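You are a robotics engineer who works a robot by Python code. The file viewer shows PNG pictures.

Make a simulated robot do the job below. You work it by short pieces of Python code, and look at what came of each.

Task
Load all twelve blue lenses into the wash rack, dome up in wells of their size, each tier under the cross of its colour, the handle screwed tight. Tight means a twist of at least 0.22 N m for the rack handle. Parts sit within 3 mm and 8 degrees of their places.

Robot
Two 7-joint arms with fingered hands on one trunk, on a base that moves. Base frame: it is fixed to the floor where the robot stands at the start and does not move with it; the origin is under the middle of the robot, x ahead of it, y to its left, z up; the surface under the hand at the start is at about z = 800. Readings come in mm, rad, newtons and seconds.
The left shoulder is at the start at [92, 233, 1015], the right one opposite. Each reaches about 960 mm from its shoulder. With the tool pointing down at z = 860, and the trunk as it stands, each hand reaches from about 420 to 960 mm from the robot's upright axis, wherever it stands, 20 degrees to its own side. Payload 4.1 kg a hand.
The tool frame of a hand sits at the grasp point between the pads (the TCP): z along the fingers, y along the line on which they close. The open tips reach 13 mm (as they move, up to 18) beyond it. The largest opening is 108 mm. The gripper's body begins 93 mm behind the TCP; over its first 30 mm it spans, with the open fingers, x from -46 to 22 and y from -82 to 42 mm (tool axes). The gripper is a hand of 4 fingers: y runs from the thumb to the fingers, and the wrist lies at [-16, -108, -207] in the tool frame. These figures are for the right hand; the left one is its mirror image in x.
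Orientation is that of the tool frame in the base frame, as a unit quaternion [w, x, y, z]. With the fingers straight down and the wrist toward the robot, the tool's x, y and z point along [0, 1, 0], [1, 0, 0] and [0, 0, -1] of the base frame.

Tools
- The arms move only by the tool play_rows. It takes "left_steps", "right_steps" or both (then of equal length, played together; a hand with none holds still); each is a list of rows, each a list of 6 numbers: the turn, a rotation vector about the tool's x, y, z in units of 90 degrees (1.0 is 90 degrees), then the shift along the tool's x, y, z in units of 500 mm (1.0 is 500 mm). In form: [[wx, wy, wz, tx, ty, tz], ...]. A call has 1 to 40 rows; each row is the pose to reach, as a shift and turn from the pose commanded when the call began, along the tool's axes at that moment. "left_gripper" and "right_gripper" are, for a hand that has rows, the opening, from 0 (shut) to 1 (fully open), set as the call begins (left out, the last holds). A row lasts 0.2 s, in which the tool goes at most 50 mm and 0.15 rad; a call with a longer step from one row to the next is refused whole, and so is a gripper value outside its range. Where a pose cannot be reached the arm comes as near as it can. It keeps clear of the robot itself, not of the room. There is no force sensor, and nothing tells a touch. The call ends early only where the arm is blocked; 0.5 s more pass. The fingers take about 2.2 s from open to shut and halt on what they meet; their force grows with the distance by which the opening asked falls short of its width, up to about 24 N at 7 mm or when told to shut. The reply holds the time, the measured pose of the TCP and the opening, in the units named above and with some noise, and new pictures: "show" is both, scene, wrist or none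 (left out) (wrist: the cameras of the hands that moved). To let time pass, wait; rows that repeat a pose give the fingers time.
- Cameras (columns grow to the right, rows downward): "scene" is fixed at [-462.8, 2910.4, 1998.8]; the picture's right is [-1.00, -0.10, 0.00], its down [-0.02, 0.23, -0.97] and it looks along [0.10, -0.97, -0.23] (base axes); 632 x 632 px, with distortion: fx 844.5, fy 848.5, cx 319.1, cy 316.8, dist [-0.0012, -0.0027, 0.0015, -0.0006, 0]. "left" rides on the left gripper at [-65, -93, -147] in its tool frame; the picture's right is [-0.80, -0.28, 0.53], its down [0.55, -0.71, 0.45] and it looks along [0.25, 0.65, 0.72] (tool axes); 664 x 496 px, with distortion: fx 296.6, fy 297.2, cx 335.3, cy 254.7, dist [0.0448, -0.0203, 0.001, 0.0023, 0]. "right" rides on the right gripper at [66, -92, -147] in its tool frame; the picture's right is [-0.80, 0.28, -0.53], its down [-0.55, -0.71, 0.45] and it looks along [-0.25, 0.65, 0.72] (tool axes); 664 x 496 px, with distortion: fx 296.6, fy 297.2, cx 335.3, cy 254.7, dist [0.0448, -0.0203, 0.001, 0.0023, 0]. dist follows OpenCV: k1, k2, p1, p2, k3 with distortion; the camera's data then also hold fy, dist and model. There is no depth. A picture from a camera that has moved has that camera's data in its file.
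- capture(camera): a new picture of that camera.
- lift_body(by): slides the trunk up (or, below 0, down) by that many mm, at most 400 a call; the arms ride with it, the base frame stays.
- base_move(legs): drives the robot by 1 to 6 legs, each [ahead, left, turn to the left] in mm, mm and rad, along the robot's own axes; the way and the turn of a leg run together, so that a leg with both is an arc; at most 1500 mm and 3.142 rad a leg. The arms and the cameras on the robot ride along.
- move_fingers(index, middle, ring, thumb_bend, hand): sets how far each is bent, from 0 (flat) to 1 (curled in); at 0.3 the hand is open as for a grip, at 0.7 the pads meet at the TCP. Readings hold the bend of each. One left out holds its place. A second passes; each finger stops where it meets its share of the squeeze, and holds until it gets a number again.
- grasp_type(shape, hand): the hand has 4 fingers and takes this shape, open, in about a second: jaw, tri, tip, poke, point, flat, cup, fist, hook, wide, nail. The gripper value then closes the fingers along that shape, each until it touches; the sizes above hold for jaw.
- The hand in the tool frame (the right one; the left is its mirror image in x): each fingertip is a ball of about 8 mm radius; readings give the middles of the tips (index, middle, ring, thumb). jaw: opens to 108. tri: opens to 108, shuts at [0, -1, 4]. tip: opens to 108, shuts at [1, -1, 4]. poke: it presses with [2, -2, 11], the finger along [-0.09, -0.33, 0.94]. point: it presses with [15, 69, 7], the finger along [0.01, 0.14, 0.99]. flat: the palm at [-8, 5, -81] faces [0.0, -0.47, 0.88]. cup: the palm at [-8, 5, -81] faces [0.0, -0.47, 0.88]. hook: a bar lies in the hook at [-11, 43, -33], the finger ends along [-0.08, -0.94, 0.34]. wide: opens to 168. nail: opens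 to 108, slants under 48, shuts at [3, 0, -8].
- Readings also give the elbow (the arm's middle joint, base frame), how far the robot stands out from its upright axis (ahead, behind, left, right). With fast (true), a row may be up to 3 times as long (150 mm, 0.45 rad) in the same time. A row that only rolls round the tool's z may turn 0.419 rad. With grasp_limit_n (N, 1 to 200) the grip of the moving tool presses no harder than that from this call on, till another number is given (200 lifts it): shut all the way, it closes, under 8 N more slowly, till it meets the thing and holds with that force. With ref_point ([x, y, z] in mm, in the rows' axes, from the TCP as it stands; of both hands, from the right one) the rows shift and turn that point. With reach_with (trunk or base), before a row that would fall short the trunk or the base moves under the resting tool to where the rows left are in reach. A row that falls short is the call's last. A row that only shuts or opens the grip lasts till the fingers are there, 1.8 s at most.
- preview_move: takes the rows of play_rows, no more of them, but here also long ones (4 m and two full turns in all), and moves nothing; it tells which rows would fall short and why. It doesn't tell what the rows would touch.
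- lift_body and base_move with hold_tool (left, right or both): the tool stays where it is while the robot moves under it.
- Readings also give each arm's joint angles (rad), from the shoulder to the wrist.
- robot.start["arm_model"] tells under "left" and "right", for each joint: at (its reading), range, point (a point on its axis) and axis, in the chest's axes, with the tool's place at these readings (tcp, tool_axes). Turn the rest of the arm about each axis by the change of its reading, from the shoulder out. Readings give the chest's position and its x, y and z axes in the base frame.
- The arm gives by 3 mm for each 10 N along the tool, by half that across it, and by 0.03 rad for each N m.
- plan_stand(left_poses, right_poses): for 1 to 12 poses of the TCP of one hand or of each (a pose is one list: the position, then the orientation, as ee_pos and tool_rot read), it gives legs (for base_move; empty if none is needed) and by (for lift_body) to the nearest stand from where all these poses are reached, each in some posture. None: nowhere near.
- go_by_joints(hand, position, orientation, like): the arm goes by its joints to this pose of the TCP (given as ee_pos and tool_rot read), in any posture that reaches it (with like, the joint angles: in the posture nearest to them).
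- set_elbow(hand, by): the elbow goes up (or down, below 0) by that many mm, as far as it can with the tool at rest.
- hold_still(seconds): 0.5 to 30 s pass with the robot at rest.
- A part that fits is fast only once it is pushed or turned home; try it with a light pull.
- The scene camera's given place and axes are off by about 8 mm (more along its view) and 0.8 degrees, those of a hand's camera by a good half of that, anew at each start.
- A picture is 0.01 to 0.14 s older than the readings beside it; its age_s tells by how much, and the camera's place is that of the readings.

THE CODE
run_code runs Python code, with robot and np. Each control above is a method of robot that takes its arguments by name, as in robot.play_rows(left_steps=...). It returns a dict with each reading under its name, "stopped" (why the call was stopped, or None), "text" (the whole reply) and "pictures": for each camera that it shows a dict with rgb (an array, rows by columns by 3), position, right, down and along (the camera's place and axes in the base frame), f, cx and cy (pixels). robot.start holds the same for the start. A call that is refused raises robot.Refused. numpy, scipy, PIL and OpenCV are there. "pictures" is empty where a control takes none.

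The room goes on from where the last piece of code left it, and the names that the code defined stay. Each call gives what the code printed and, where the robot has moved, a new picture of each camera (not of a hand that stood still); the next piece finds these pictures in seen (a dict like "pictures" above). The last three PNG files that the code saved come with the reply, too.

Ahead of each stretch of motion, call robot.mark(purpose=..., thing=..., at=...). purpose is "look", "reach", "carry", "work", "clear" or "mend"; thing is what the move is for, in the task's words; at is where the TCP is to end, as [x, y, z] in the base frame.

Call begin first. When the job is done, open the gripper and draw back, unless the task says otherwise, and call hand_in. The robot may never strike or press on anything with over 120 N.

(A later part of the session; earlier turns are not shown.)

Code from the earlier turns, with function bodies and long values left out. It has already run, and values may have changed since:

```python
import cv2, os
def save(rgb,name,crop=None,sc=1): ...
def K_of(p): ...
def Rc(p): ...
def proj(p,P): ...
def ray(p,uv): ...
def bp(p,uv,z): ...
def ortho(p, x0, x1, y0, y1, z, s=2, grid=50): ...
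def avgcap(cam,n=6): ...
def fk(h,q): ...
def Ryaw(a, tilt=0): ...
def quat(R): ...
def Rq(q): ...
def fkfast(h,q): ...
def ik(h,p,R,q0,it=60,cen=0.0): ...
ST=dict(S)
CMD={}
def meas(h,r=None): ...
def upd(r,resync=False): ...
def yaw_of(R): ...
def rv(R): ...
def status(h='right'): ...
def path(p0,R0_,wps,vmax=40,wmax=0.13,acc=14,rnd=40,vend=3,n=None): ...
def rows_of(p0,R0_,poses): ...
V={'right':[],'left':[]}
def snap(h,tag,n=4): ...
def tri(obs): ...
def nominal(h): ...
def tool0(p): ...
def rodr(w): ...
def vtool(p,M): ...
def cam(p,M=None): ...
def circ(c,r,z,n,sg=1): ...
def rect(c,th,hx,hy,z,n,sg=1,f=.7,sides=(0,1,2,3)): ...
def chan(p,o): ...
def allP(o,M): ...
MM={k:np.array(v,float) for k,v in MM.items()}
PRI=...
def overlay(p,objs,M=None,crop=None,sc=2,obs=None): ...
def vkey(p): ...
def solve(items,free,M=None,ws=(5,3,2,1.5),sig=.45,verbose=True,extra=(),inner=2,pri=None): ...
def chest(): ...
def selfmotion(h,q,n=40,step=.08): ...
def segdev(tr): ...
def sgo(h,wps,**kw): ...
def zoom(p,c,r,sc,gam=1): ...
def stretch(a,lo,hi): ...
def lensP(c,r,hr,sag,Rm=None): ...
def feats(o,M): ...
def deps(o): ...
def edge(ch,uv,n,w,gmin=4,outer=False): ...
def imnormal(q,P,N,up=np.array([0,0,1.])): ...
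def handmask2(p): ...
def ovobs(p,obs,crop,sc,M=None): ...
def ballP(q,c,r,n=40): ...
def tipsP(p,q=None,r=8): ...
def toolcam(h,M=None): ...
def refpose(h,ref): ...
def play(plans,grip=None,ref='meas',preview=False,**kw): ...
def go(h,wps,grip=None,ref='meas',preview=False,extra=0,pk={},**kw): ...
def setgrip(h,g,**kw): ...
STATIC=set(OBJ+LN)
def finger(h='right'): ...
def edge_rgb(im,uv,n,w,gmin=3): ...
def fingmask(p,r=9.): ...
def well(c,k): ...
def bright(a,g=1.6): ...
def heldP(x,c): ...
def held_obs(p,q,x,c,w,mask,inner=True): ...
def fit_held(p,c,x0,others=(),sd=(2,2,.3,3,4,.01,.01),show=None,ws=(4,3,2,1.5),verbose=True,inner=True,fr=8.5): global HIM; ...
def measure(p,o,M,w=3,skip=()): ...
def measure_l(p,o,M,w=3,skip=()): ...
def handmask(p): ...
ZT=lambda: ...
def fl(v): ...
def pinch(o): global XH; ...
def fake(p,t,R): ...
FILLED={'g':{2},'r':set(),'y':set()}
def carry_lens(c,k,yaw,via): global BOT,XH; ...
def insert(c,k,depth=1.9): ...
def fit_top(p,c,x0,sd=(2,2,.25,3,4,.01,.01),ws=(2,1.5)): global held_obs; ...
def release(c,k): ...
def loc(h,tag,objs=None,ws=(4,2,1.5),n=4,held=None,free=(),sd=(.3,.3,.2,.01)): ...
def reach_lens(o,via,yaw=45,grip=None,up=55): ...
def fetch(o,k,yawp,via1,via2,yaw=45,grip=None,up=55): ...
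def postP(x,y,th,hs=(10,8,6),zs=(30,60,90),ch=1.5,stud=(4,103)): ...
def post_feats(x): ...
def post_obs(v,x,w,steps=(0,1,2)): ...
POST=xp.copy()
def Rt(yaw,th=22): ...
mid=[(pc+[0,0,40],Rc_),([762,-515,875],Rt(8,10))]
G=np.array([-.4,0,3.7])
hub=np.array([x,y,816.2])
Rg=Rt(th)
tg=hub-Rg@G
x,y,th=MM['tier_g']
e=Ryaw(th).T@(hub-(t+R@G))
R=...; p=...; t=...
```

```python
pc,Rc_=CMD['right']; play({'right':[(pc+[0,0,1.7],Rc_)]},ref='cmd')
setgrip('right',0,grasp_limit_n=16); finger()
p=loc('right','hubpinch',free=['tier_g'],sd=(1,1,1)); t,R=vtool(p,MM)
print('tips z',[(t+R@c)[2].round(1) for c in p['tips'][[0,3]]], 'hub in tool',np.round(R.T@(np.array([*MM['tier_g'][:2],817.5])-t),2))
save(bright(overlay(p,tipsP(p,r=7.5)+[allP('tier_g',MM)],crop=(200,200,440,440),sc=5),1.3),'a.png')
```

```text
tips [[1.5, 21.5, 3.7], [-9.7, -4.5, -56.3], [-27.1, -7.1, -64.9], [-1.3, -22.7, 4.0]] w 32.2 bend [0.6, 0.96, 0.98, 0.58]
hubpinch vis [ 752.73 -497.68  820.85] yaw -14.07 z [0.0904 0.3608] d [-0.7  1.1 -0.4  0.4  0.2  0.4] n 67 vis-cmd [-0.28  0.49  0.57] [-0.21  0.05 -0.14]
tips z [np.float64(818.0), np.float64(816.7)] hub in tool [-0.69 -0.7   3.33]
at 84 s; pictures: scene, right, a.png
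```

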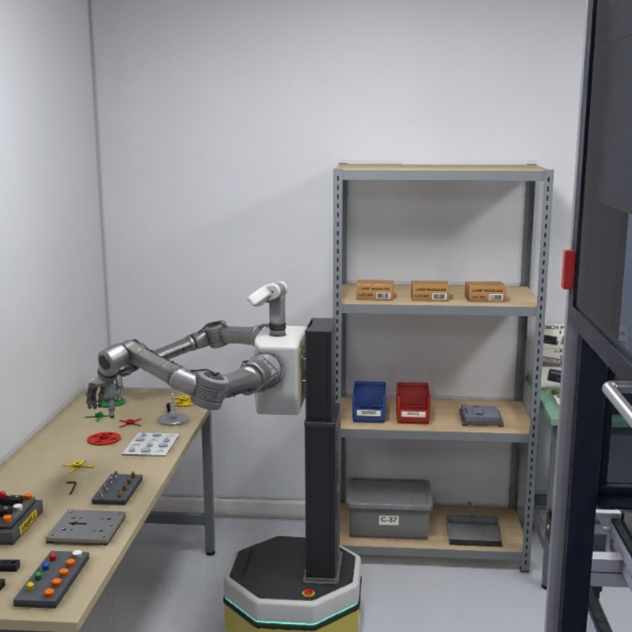

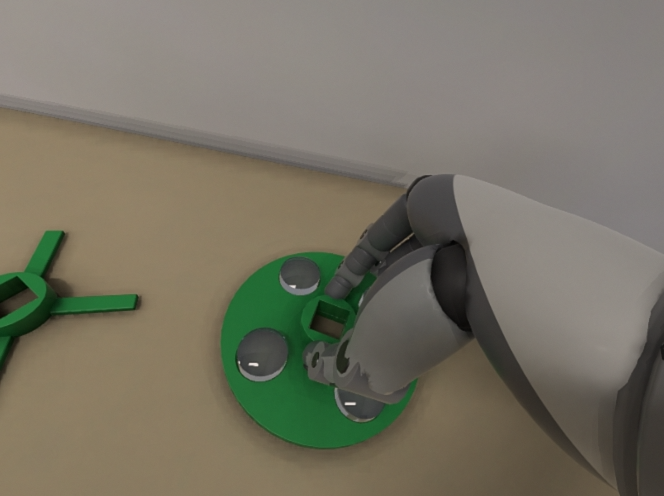

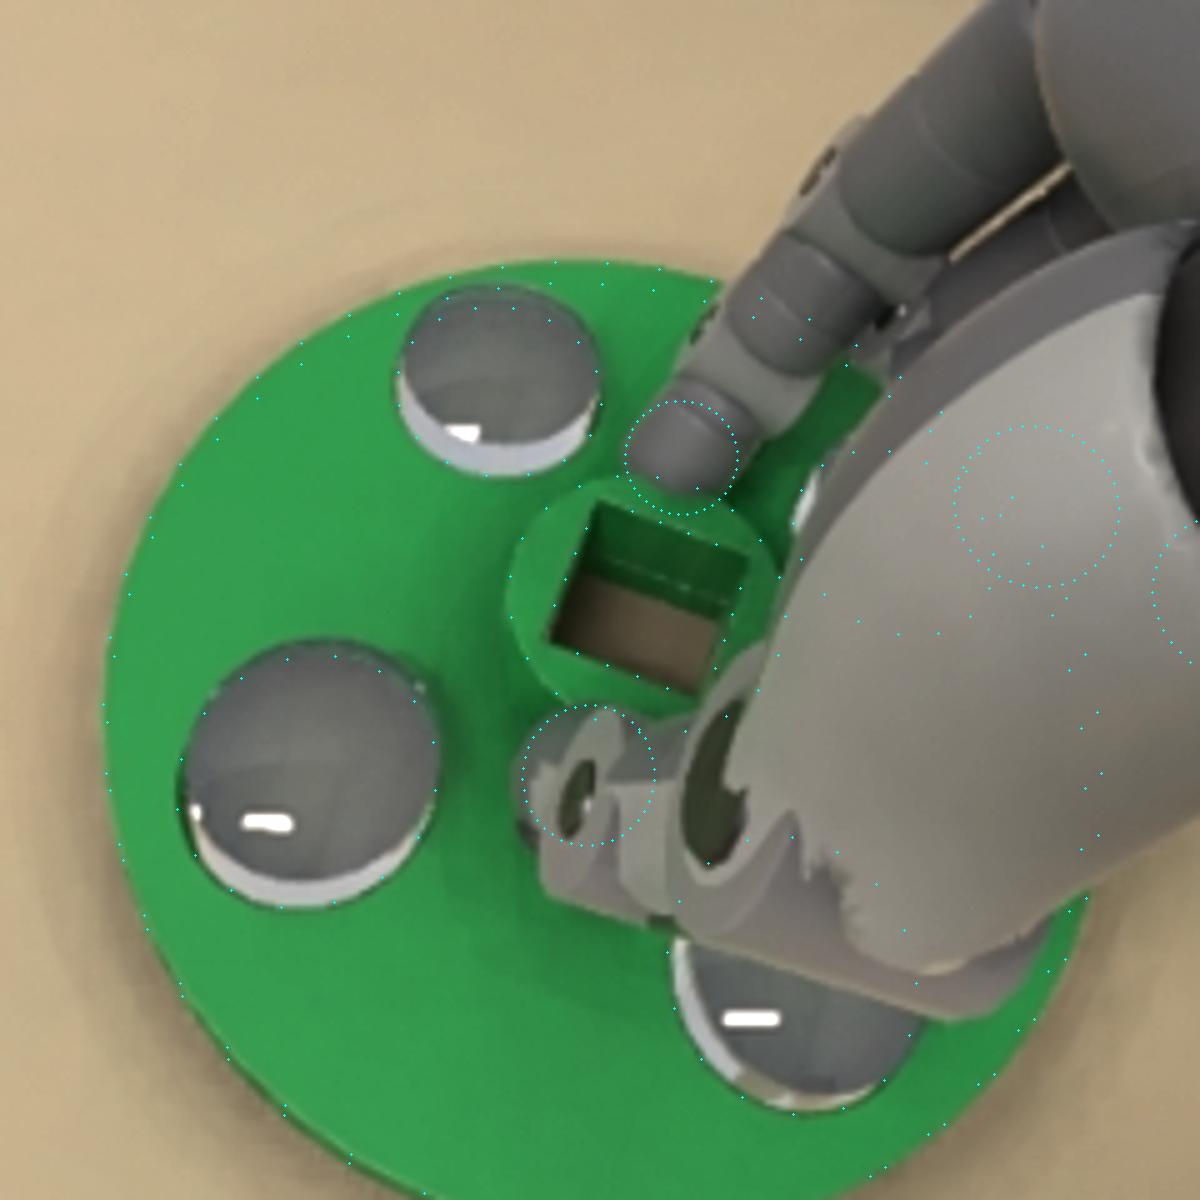

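```python
import inspect
def solve(items,free,M=None,ws=(5,3,2,1.5),sig=.45,verbose=True,extra=(),inner=2,pri=None):
    M=M or MM; views={vkey(it[0]):it[0] for it in items}
    for k in views: M.setdefault(k,np.zeros(6))
    free=list(free)
    if 'views' in free: free.remove('views'); free+=list(views)
    ofs={};n=0
    for k in free: ofs[k]=n; n+=len(M[k])
    pri={**PRI,**(pri or {})}
    for w in ws:
        obs=[(it[0],it[1],measure(it[0],it[1],M,w,it[2] if len(it)>2 else ())) for it in items]; obs=[o for o in obs if len(o[2])>=3]
        blocks=[]
        for p,o,d in obs:
            def fn(M,p=p,o=o,d=d):
                uv=proj(cam(p,M),allP(o,M)[d[:,0].astype(int)])
                return (np.sum((uv-d[:,1:3])*d[:,3:5],1)+M['bias'][int(p['hand']=='left')])/sig
            blocks.append((deps(o)+[vkey(p),'mount_'+p['hand'],'bias'],fn,True))
        blocks+=[(k,f,False) for k,f in extra]
        for it in range(inner):
            H=np.eye(n)*1e-3; g=np.zeros(n); allr=[]
            for keys,fn,rob in blocks:
                r=fn(M); cols=[];J=[]
                for k in dict.fromkeys(keys):
                    if k not in ofs: continue
                    for j in range(len(M[k])):
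                        M[k][j]+=.01; J.append((fn(M)-r)/.01); M[k][j]-=.01; cols.append(ofs[k]+j)
                if rob: allr.append(r*sig)
                if not cols: continue
                J=np.array(J).T; c=max(w/2.5,.5)/sig; wt=1/(1+(r/c)**2) if rob else np.ones(len(r))
                H[np.ix_(cols,cols)]+=J.T@(J*wt[:,None]); g[cols]+=J.T@(wt*r)
            for k in free:
                if k in pri: mu,sd=map(np.array,pri[k])
                elif k.startswith('v_'): mu,sd=np.zeros(6),np.array([.5,.5,.45,.8,.8,.8])
                else: continue
                i=np.arange(len(mu))+ofs[k]; H[i,i]+=1/sd**2; g[i]+=(M[k]-mu)/sd**2
            C=np.linalg.inv(H); dx=-C@g
            for k in free: M[k]=M[k]+dx[ofs[k]:ofs[k]+len(M[k])]
    allr=np.concatenate(allr) if allr else np.zeros(1)
    global LASTC; LASTC=({k:np.sqrt(np.diag(C)[ofs[k]:ofs[k]+len(M[k])]) for k in free},len(allr),allr.std())
    if verbose:
        print('n',len(allr),'med|r| %.2f'%np.median(abs(allr)),'rms %.2f'%allr.std())
        for k in free:
            if verbose==2 or not k.startswith('v_'): print('  ',k,np.round(M[k],2),'+-',np.round(LASTC[0][k],2))
    return obs
_rect=rect
def rect(c,th,hx,hy,z,n,sg=1,f=.7,sides=(0,1,2,3)):
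    if sg==-1 and n==4: n,f=9,.72
    return _rect(c,th,hx,hy,z,n,sg,f,sides)
def Rz(a): return rodr([0,0,np.radians(a)])
HG={'tier':16.,'cros':9.3}   # grip height over the model's zero
def grab(o,p):
    """pose of the tool in the part's frame (origin: hub axis at grip height)"""
    t,R=vtool(p,MM); x,y,th=MM[o][:3]; c=np.array([x,y,MM['z0'][0]+HG[o[:4]]]); Q=Rz(th)
    return Q.T@(t-c),Q.T@R
def fit_part(p,o,rel,sd=(1,1,.6,25,25,15),ws=(4,2.5,1.5),show=None,skip=None):
    M={k:v.copy() for k,v in MM.items() if not k.startswith('v_')}; M[o]=np.zeros(3); M['z0']=np.array([-HG[o[:4]]])
    f=fake(p,*rel); k=vkey(f); M[k]=np.zeros(6)
    sk=skip if skip is not None else (tuple('well%d'%i for i in FILLED[o[5]])+('rimb',) if o.startswith('tier') else ())
    ob=solve([(f,o,sk)],['views'],M=M,ws=ws,verbose=0,pri={k:(np.zeros(6),sd)}); new=vtool(f,M)
    print('part in hand: shift',np.round(M[k][:3],2),'turn deg',np.round(np.degrees(M[k][3:]*1e-3),2),'+-',np.round(LASTC[0][k][:3],2),np.round(np.degrees(LASTC[0][k][3:]*1e-3),2),'n',LASTC[1],'rms %.2f'%LASTC[2])
    if show: save(bright(ovobs(f,ob,(200,220,440,460),5,M),1.3),show)
    return new
def part_pose(p,rel):
    t,R=vtool(p,MM); Q=R@rel[1].T; c=t-Q@rel[0]; return c,Q
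def tool_for(c,Q,rel): return c+Q@rel[0],Q@rel[1]
def show_pose(c,Q): print('part at',np.round(c,2),'angle %.2f'%np.degrees(np.arctan2(Q[1,0],Q[0,0])),'tilt',np.round(np.degrees(Q[:2,2]),2))
REL=grab('tier_g',p); REL0=fit_part(p,'tier_g',REL)
robot.mark(purpose='carry',thing='green tier with its lenses',at=[423,-303,835])
pc,Rc_=CMD['right']; STATIC.discard('tier_g')
play({'right':[(pc+[0,0,d],Rc_) for d in (1,3,7,12,16,18)]},ref='cmd'); finger()
p=loc('right','tlift'); REL=fit_part(p,'tier_g',REL0,show='a.png'); show_pose(*part_pose(p,REL))
```

```text
part in hand: shift [ 0.22 -0.12 -0.38] turn deg [0.44 0.51 0.13] +- [0.1  0.11 0.19] [0.28 0.22 0.59] n 46 rms 0.19
tips [[2.7, 22.3, 4.0], [-8.9, -3.1, -62.8], [-26.4, -4.1, -71.2], [-1.3, -22.7, 4.0]] w 31.2 bend [0.6, 1.0, 1.0, 0.58]
tlift vis [ 752.27 -497.87  838.59] yaw -14.06 z [0.0903 0.3607] d [ 0.4  0.4  0.1 -0.1 -0.1 -0. ] n 55 vis-cmd [-0.74  0.3   0.31]
part in hand: shift [-0.13 -0.05 -0.  ] turn deg [-0.61  0.09  0.02] +- [0.1  0.14 0.19] [0.33 0.23 0.59] n 43 rms 0.22
part at [ 751.72 -496.93  835.52] angle -14.38 tilt [-0.62 -0.01]
at 85 s; pictures: scene, right, a.png
```

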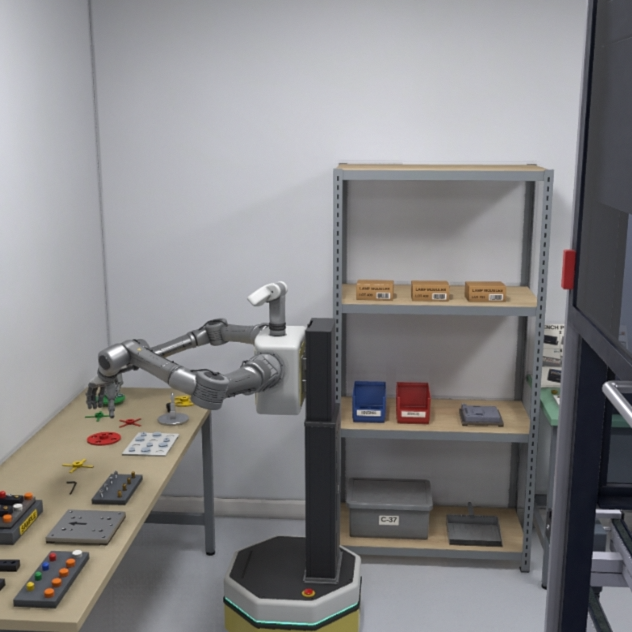

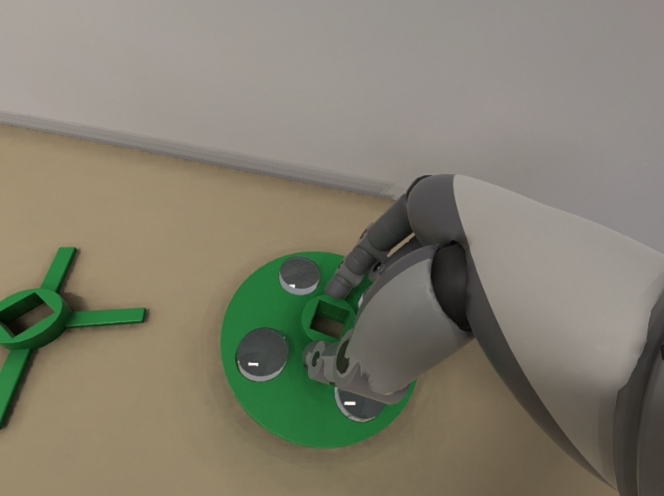

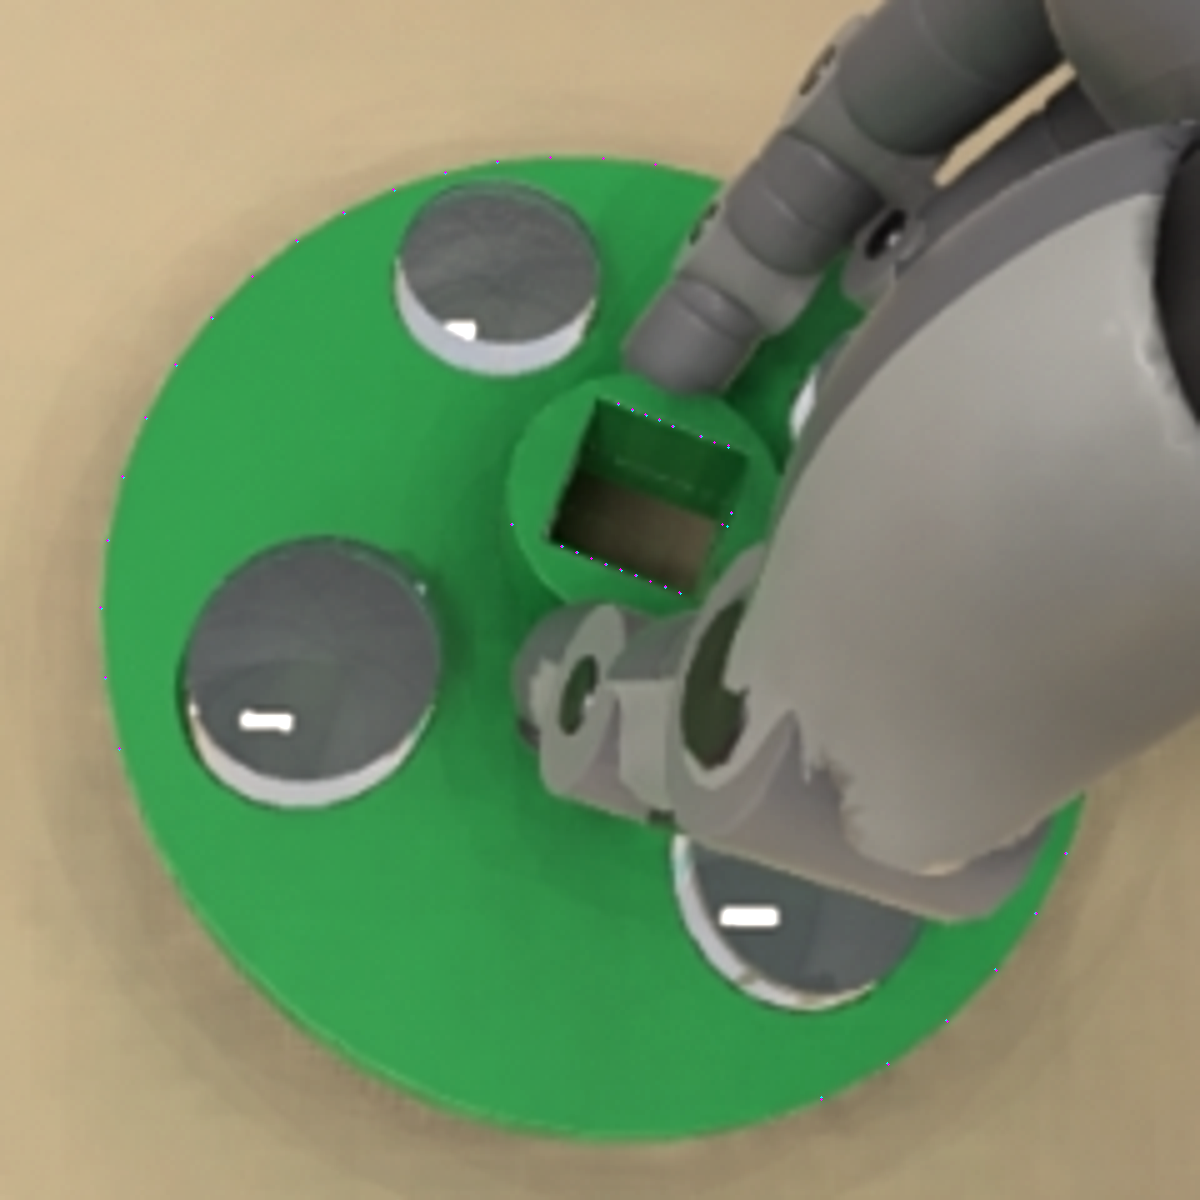

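```python
def _m0(p,o,M,w=3,skip=()):
    q=cam(p,M); ch=chan(p,o); hm=handmask(p); out=[]; off=0
    if p.get('mask') is not None and o not in p.get('own',()): hm=hm|p['mask']
    for name,P,N,sh in feats(o,M):
        idx=off+np.arange(len(P)); off+=len(P)
        if name in skip: continue
        uv,n=imnormal(q,P,N); side=np.sum(n*(proj(q,P-[0,0,abs(sh)])-uv),1)
        ok=(uv[:,0]>6)&(uv[:,0]<657)&(uv[:,1]>6)&(uv[:,1]<489)
        if name=='rimb': ok&=side>.4
        elif name=='rims': ok&=side<0.2
        elif name=='hub' and o.startswith('tier'): ok&=side>2.5
        elif o=='tray' or name=='sq' or name.startswith('well'): ok&=(side<.4)|(side>1.8)
        else: ok&=(side<.4)|(side>3)
        for i in np.where(ok)[0]:
            if hm[int(uv[i,1]+.5),int(uv[i,0]+.5)]: continue
            e=edge(ch,uv[i],n[i],w,5)
            if e is not None: out.append((idx[i],*e,*n[i]))
    return np.array(out).reshape(-1,5)
SKG=('well0','well1','well2','well3')
REL=fit_part(p,'tier_g',REL,skip=SKG); show_pose(*part_pose(p,REL))
px,py,pa=POST[:3]; Qp=Rz(pa+90)
pc,Rc_=CMD['right']; T1=tool_for(np.array([px,py,975.]),Qp,REL); T2=tool_for(np.array([px,py,944.]),Qp,REL)
sgo('right',[(pc+[-10,8,70],Rc_),([600,-400,975],Rt(35)),T1,T2],ref='cmd',pk=dict(vmax=34,acc=7,vend=2,wmax=.12,rnd=50)); finger(); status(); print(ST['right_elbow'])
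def partmask(p,rel,r=66):
    c,Q=part_pose(p,rel); q=cam(p); m=np.zeros((496,664),np.uint8)
    pts=np.vstack([proj(q,circ((0,0),r,z,36)[0]@Q.T+c) for z in (-17,0)]); cv2.fillConvexPoly(m,cv2.convexHull(pts.astype(np.int32)),1); return cv2.dilate(m,np.ones((7,7)))>0
def loc(h,tag,objs=None,ws=(4,2,1.5),n=4,held=None,free=(),sd=(.3,.3,.2,.01),rel=None):
    p=snap(h,tag+'_%d'%len(V[h]),n); p['held']=held
    if rel is not None: p['mask']=partmask(p,rel)
    it=[(p,o,tuple('well%d'%k for k in FILLED[o[5]]) if o.startswith('tier') else ()) for o in (objs or STATIC)]
    pri={o:(MM[o].copy(),list(sd)[:len(MM[o])]) for o in free}
    ob=solve(it,['views']+list(free),ws=ws,verbose=0,pri=pri); p['obs']=ob; p['items']=it; t,R=vtool(p,MM); p['mask']=None
    print(tag,'vis',np.round(t,2),'yaw %.2f'%yaw_of(R),'z',np.round(R[:2,2],4),'d',np.round(MM[vkey(p)],1),'+-',np.round(LASTC[0][vkey(p)][:3],2),'n',sum(len(o[2]) for o in ob),'vis-cmd',np.round(t-CMD[h][0],2),*[np.round(MM[o]-pri[o][0],2) for o in free]); return p
p=loc('right','overpost',rel=REL); REL=fit_part(p,'tier_g',REL,skip=SKG); show_pose(*part_pose(p,REL))
def postM(): return postP(*POST[:3],zs=(32.6,65.5,98.5),stud=(4,106))
im=ovobs(p,p['obs'],(0,0,664,496),2.2); save(bright(im,1.2),'a.png')
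save(bright(overlay(p,[postM()],crop=(260,260,400,400),sc=8),1.4),'b.png')
```

```text
part in hand: shift [-0.12  0.02  0.15] turn deg [-0.05  0.05 -0.01] +- [0.08 0.13 0.18] [0.32 0.23 0.6 ] n 53 rms 0.24
part at [ 751.84 -496.98  835.38] angle -14.37 tilt [-0.69 -0.04]
tips [[-0.8, 20.9, 3.2], [-8.9, -3.1, -62.8], [-26.4, -4.1, -71.2], [-1.3, -22.7, 4.0]] w 30.3 bend [0.6, 1.0, 1.0, 0.58]
right t 90.7 pos [ 421.9 -301.6  948.1] yaw 93.9 z-axis [-0.368 -0.039 -0.929] meas-cmd [-1.6  0.3  0.9] [-0.004  0.001 -0.001] grip 30.3 q [ 1.23  1.06 -1.    1.9   2.21 -1.33 -0.48]
[280.8, -651.0, 1133.4]
overpost vis [ 422.58 -301.    947.12] yaw 93.88 z [-0.367  -0.0393] d [ 0.   0.7 -1.  -0.  -0.6  0.7] +- [0.18 0.11 0.19] n 202 vis-cmd [-0.92  0.93 -0.09]
part in hand: shift [0.03 0.86 0.82] turn deg [-0.38 -0.5   0.74] +- [0.12 0.12 0.19] [0.31 0.33 0.67] n 41 rms 0.36
part at [ 422.7  -301.75  943.09] angle 92.83 tilt [0.36 0.75]
at 91 s; pictures: scene, right, a.png, b.png
```

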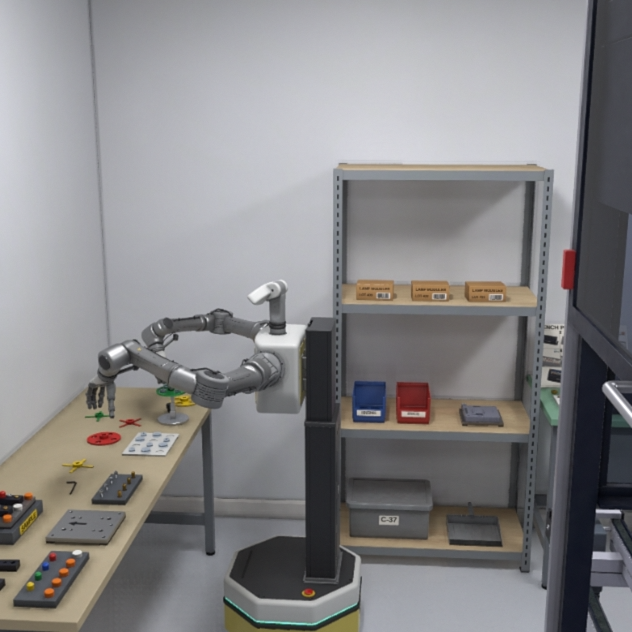

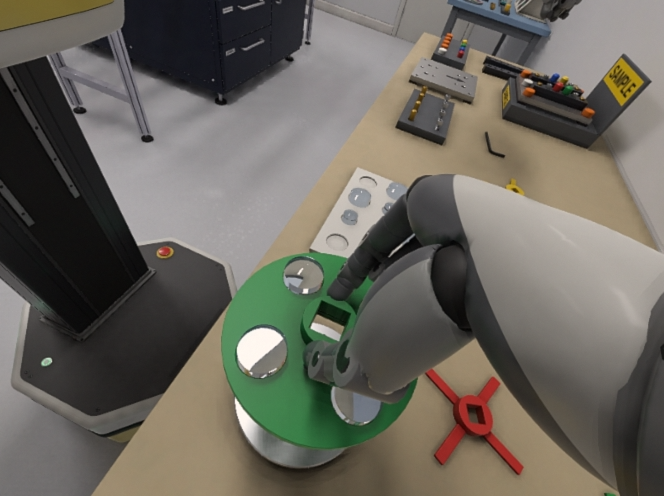

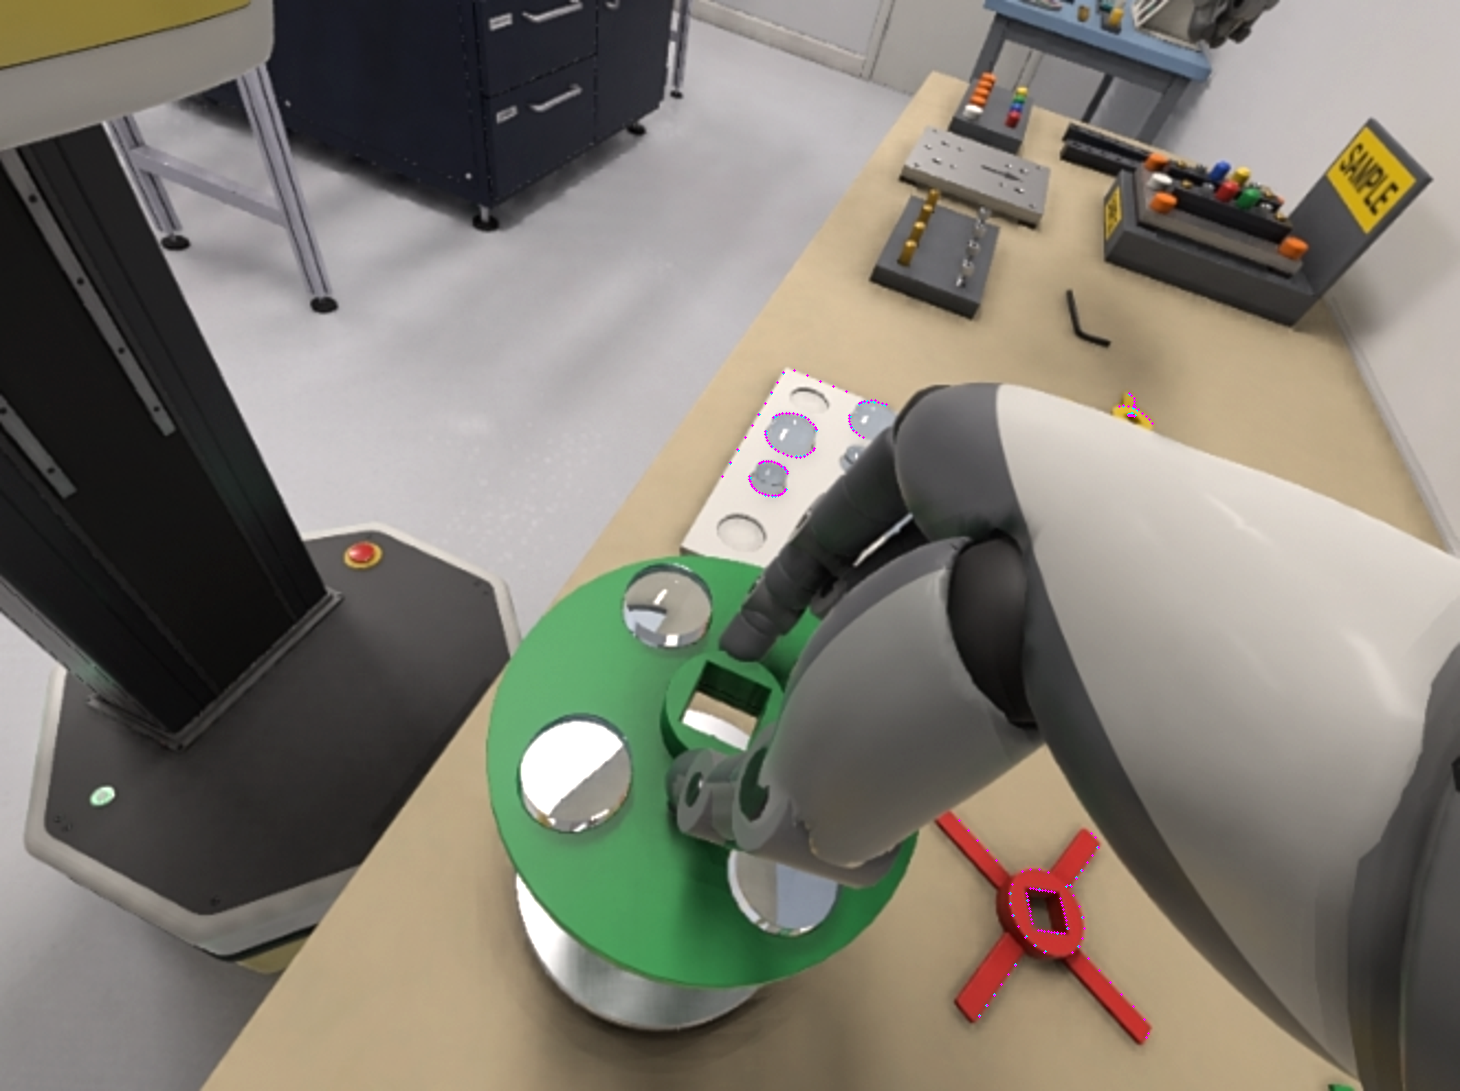

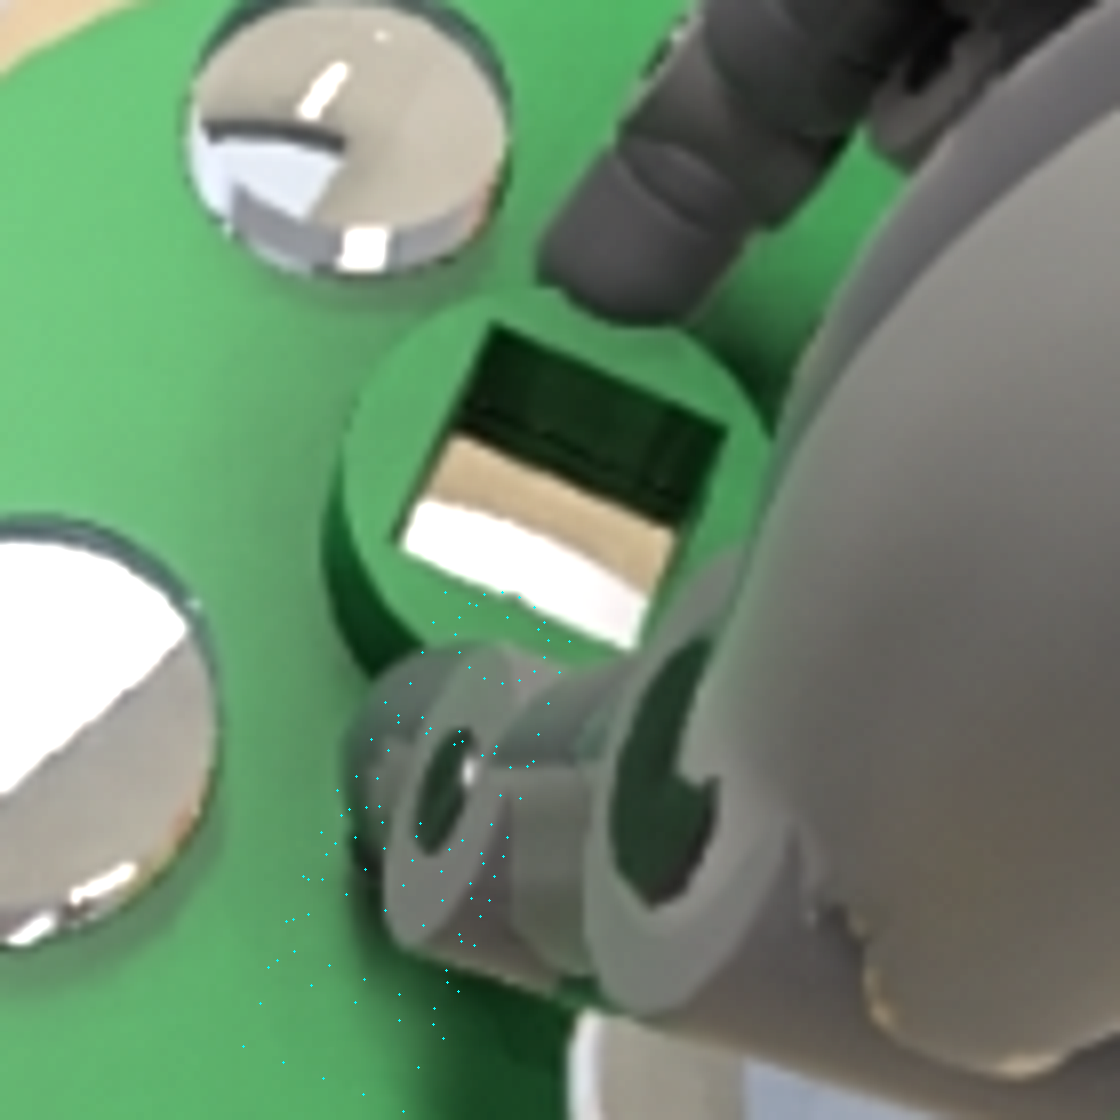

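```python
T2=tool_for(np.array([px,py,865.5]),Qp,REL); T1=tool_for(np.array([px,py,930.]),Qp,REL)
sgo('right',[T1,T2],ref='vis',pk=dict(vmax=16,acc=5,vend=2,rnd=5)); finger(); status()
p=loc('right','onpost',rel=REL); REL=fit_part(p,'tier_g',REL,skip=SKG+('sq',),sd=(1,1,.6,20,20,5)); show_pose(*part_pose(p,REL))
c,Q=part_pose(p,REL); sqP=rect((0,0),0,10.36,10.36,2.62,9,1,1)[0]@Q.T+c
save(bright(overlay(p,[postM(),sqP],crop=(270,220,410,370),sc=8),1.4),'b.png')
```

```text
tips [[1.4, 22.7, 4.1], [-8.9, -3.1, -62.8], [-26.4, -4.1, -71.2], [-1.3, -22.7, 4.0]] w 29.9 bend [0.59, 1.0, 1.0, 0.58]
right t 92.9 pos [ 423.  -302.   869.9] yaw 94.7 z-axis [-0.364 -0.033 -0.931] meas-cmd [-0.6  0.6  0.3] [-0.004  0.004 -0.001] grip 29.9 q [ 1.12  1.02 -1.06  1.87  2.11 -1.26 -0.58]
onpost vis [ 423.29 -301.52  869.05] yaw 94.67 z [-0.3623 -0.0321] d [ 0.1  0.5 -0.6 -0.2 -0.8 -0.6] +- [0.15 0.16 0.16] n 263 vis-cmd [-0.3   1.05 -0.57]
part in hand: shift [-0.67 -0.59 -0.37] turn deg [-0.77 -0.9   0.  ] +- [0.14 0.23 0.3 ] [0.48 0.33 0.28] n 27 rms 0.25
part at [ 422.76 -301.65  865.39] angle 93.63 tilt [0.81 0.95]
at 93 s; pictures: scene, right, b.png
```

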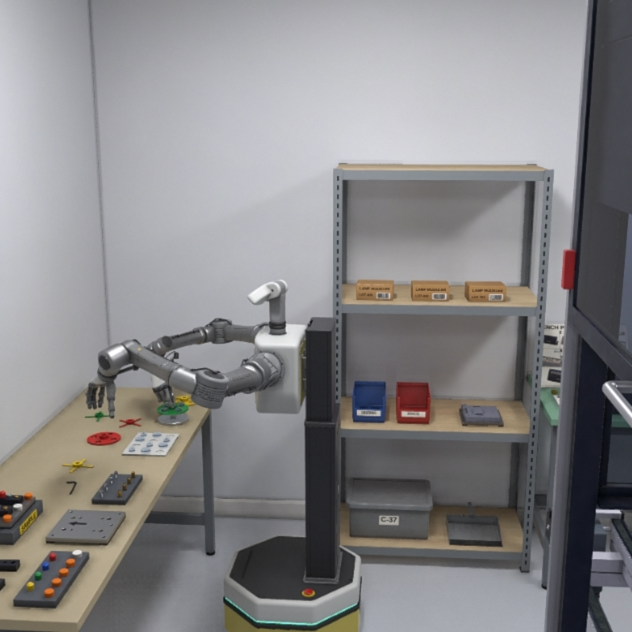

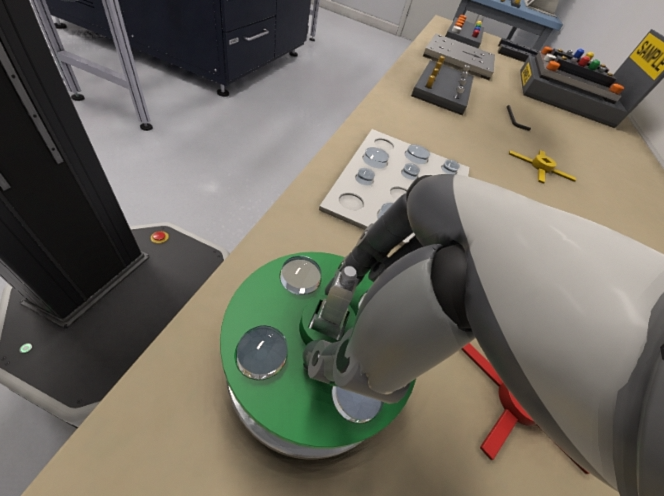

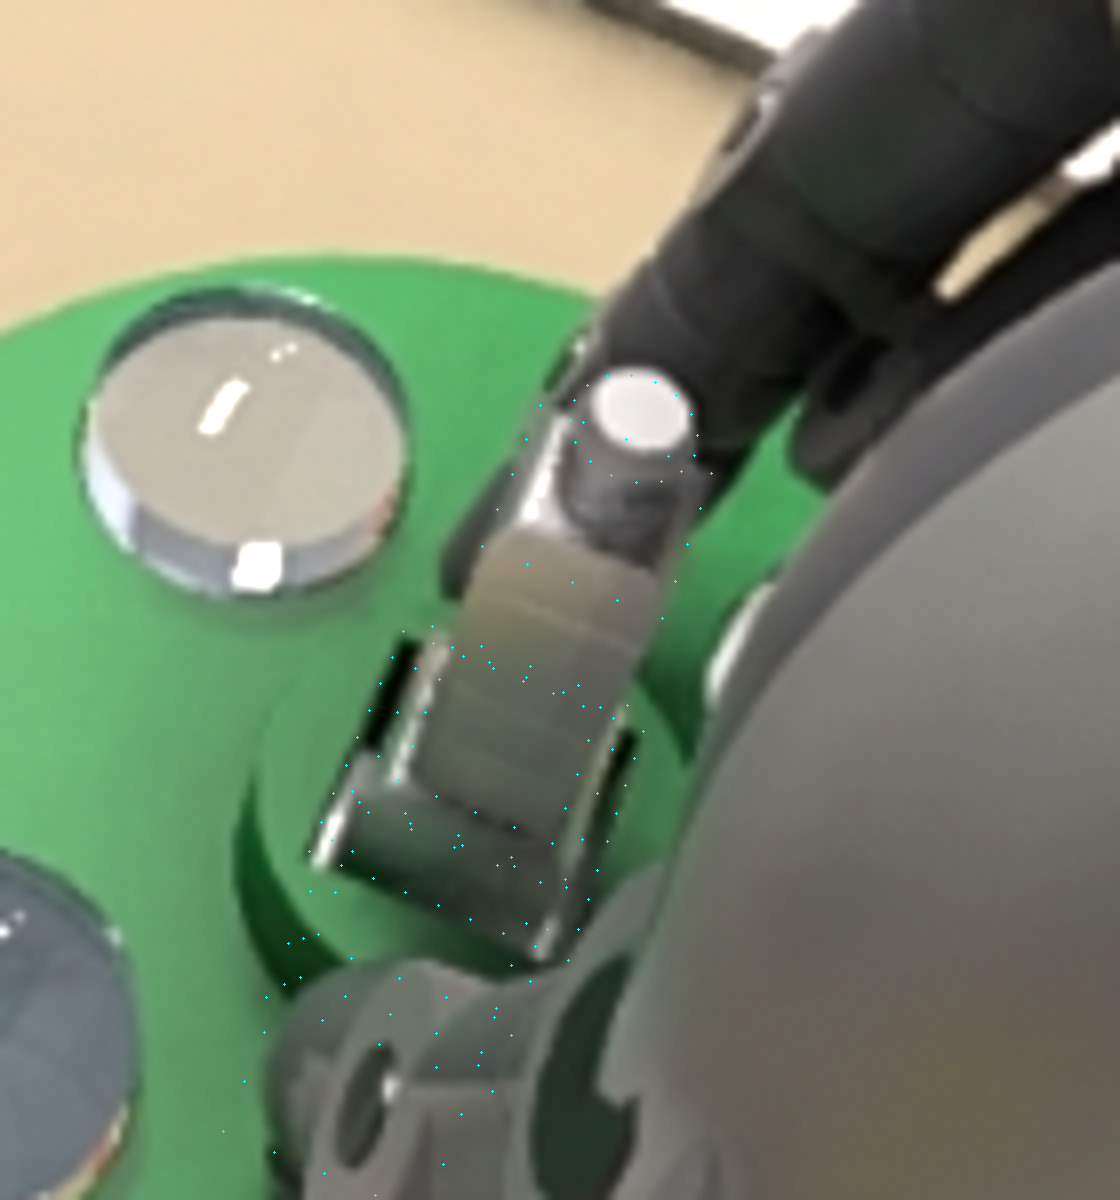

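```python
t,R=vtool(p,MM); d=np.array([.15,-.8,0])
play({'right':[(t+d+[0,0,-z],R) for z in (1,3,5,7,9)]},ref='vis'); finger()
p=loc('right','engage',rel=REL); REL1=fit_part(p,'tier_g',REL,skip=SKG+('sq',),sd=(1,1,.6,20,20,5)); show_pose(*part_pose(p,REL1))
c,Q=part_pose(p,REL1); sqP=rect((0,0),0,10.36,10.36,2.62,9,1,1)[0]@Q.T+c
save(bright(overlay(p,[sqP],crop=(210,220,430,460),sc=5),1.3),'b.png')
```

```text
tips [[0.3, 22.4, 4.4], [-8.9, -3.1, -62.8], [-26.4, -4.1, -71.2], [-1.3, -22.7, 4.0]] w 29.5 bend [0.59, 1.0, 1.0, 0.58]
engage vis [ 423.13 -302.7   860.59] yaw 94.68 z [-0.3633 -0.03  ] d [-0.1  0.2 -0.2  0.4 -0.5 -0.4] +- [0.14 0.19 0.16] n 276 vis-cmd [-0.62  0.63 -0.04]
part in hand: shift [-0.4   0.63 -0.02] turn deg [ 0.14 -0.49  0.  ] +- [0.13 0.2  0.3 ] [0.44 0.31 0.28] n 29 rms 0.25
part at [ 423.21 -302.42  856.93] angle 93.65 tilt [0.7  1.29]
at 94 s; pictures: scene, right, b.png
```

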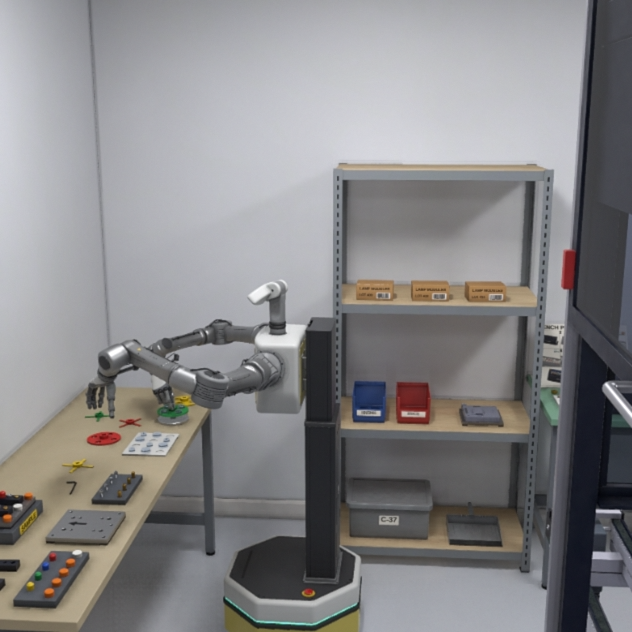

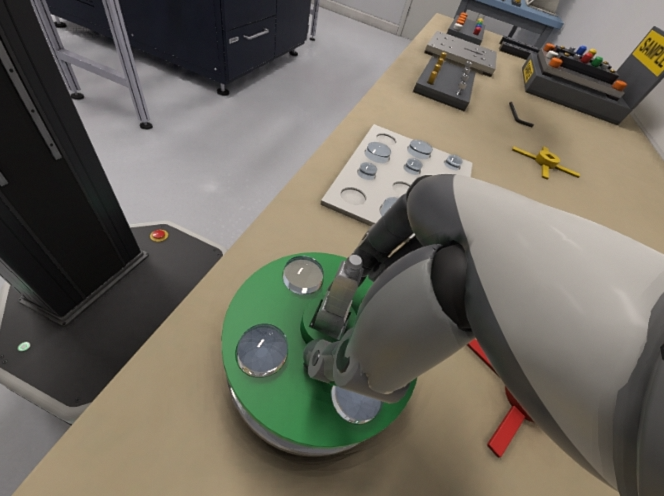

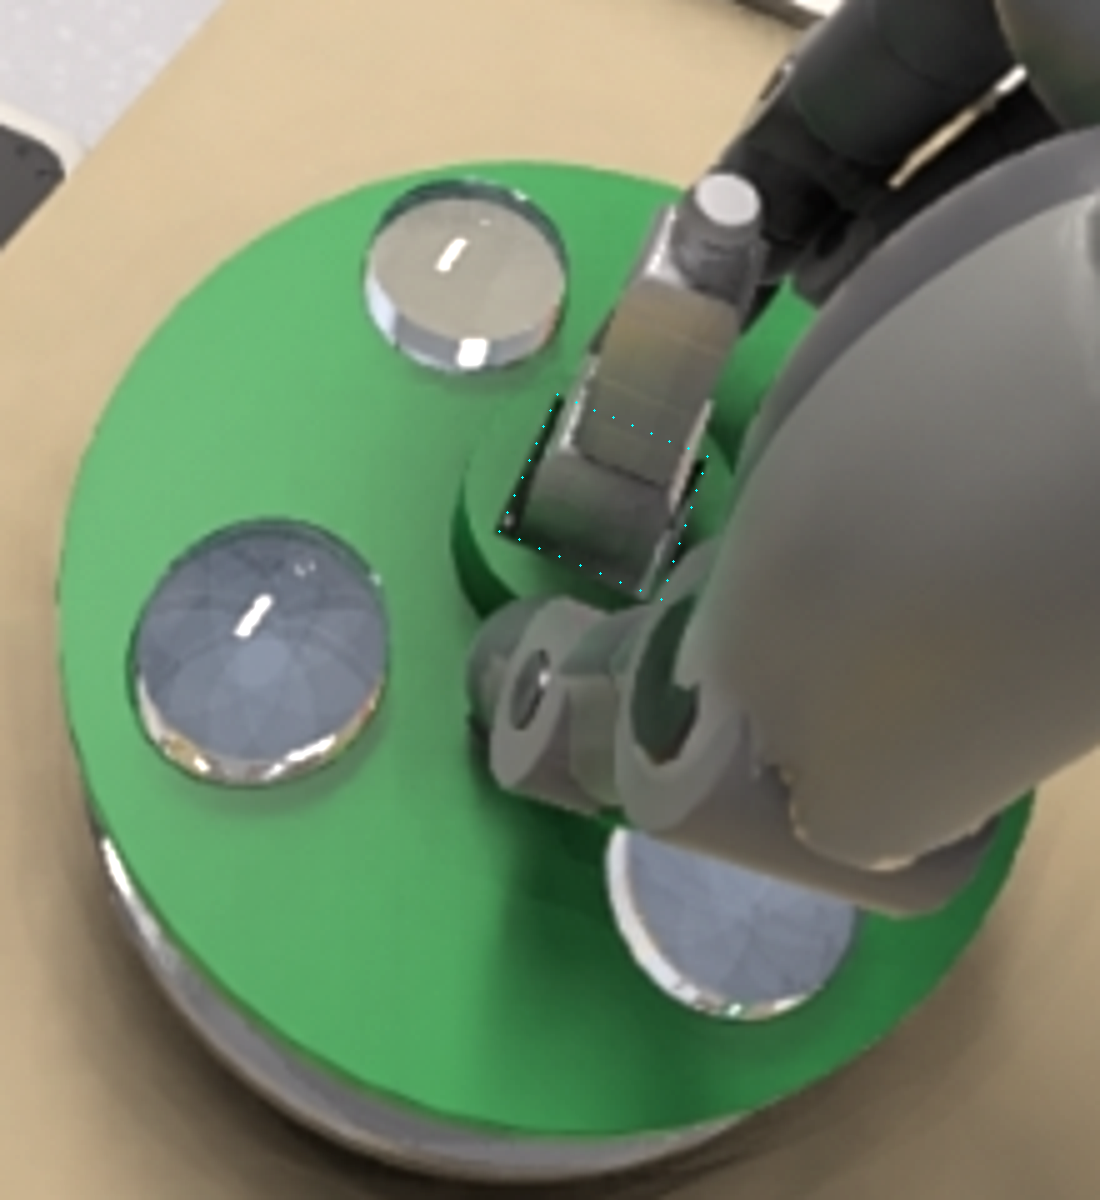

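```python
REL=REL1; t,R=vtool(p,MM)
sgo('right',[(t+[0,0,-28.6],R)],ref='vis',pk=dict(vmax=7,acc=3,vend=1.5)); finger()
p=loc('right','seat',rel=REL); REL1=fit_part(p,'tier_g',REL,skip=SKG+('sq',),sd=(1,1,.6,20,20,5)); show_pose(*part_pose(p,REL1))
c,Q=part_pose(p,REL1); sqP=rect((0,0),0,10.36,10.36,2.62,9,1,1)[0]@Q.T+c
save(bright(overlay(p,[sqP],crop=(200,180,440,470),sc=4.5),1.3),'b.png')
```

```text
tips [[0.3, 22.4, 4.4], [-8.9, -3.1, -62.8], [-26.4, -4.1, -71.2], [-1.3, -22.7, 4.0]] w 29.2 bend [0.59, 1.0, 1.0, 0.58]
seat vis [ 423.05 -302.6   833.25] yaw 94.70 z [-0.3628 -0.0299] d [-0.2 -0.4 -0.5  0.5 -1.   0.1] +- [0.14 0.19 0.15] n 283 vis-cmd [-0.78  0.68  1.22]
part in hand: shift [ 0.17 -0.02 -0.29] turn deg [0.63 0.42 0.  ] +- [0.1  0.18 0.29] [0.41 0.29 0.28] n 33 rms 0.24
part at [ 423.16 -302.46  829.88] angle 93.66 tilt [0.07 0.82]
at 96 s; pictures: scene, right, b.png
```

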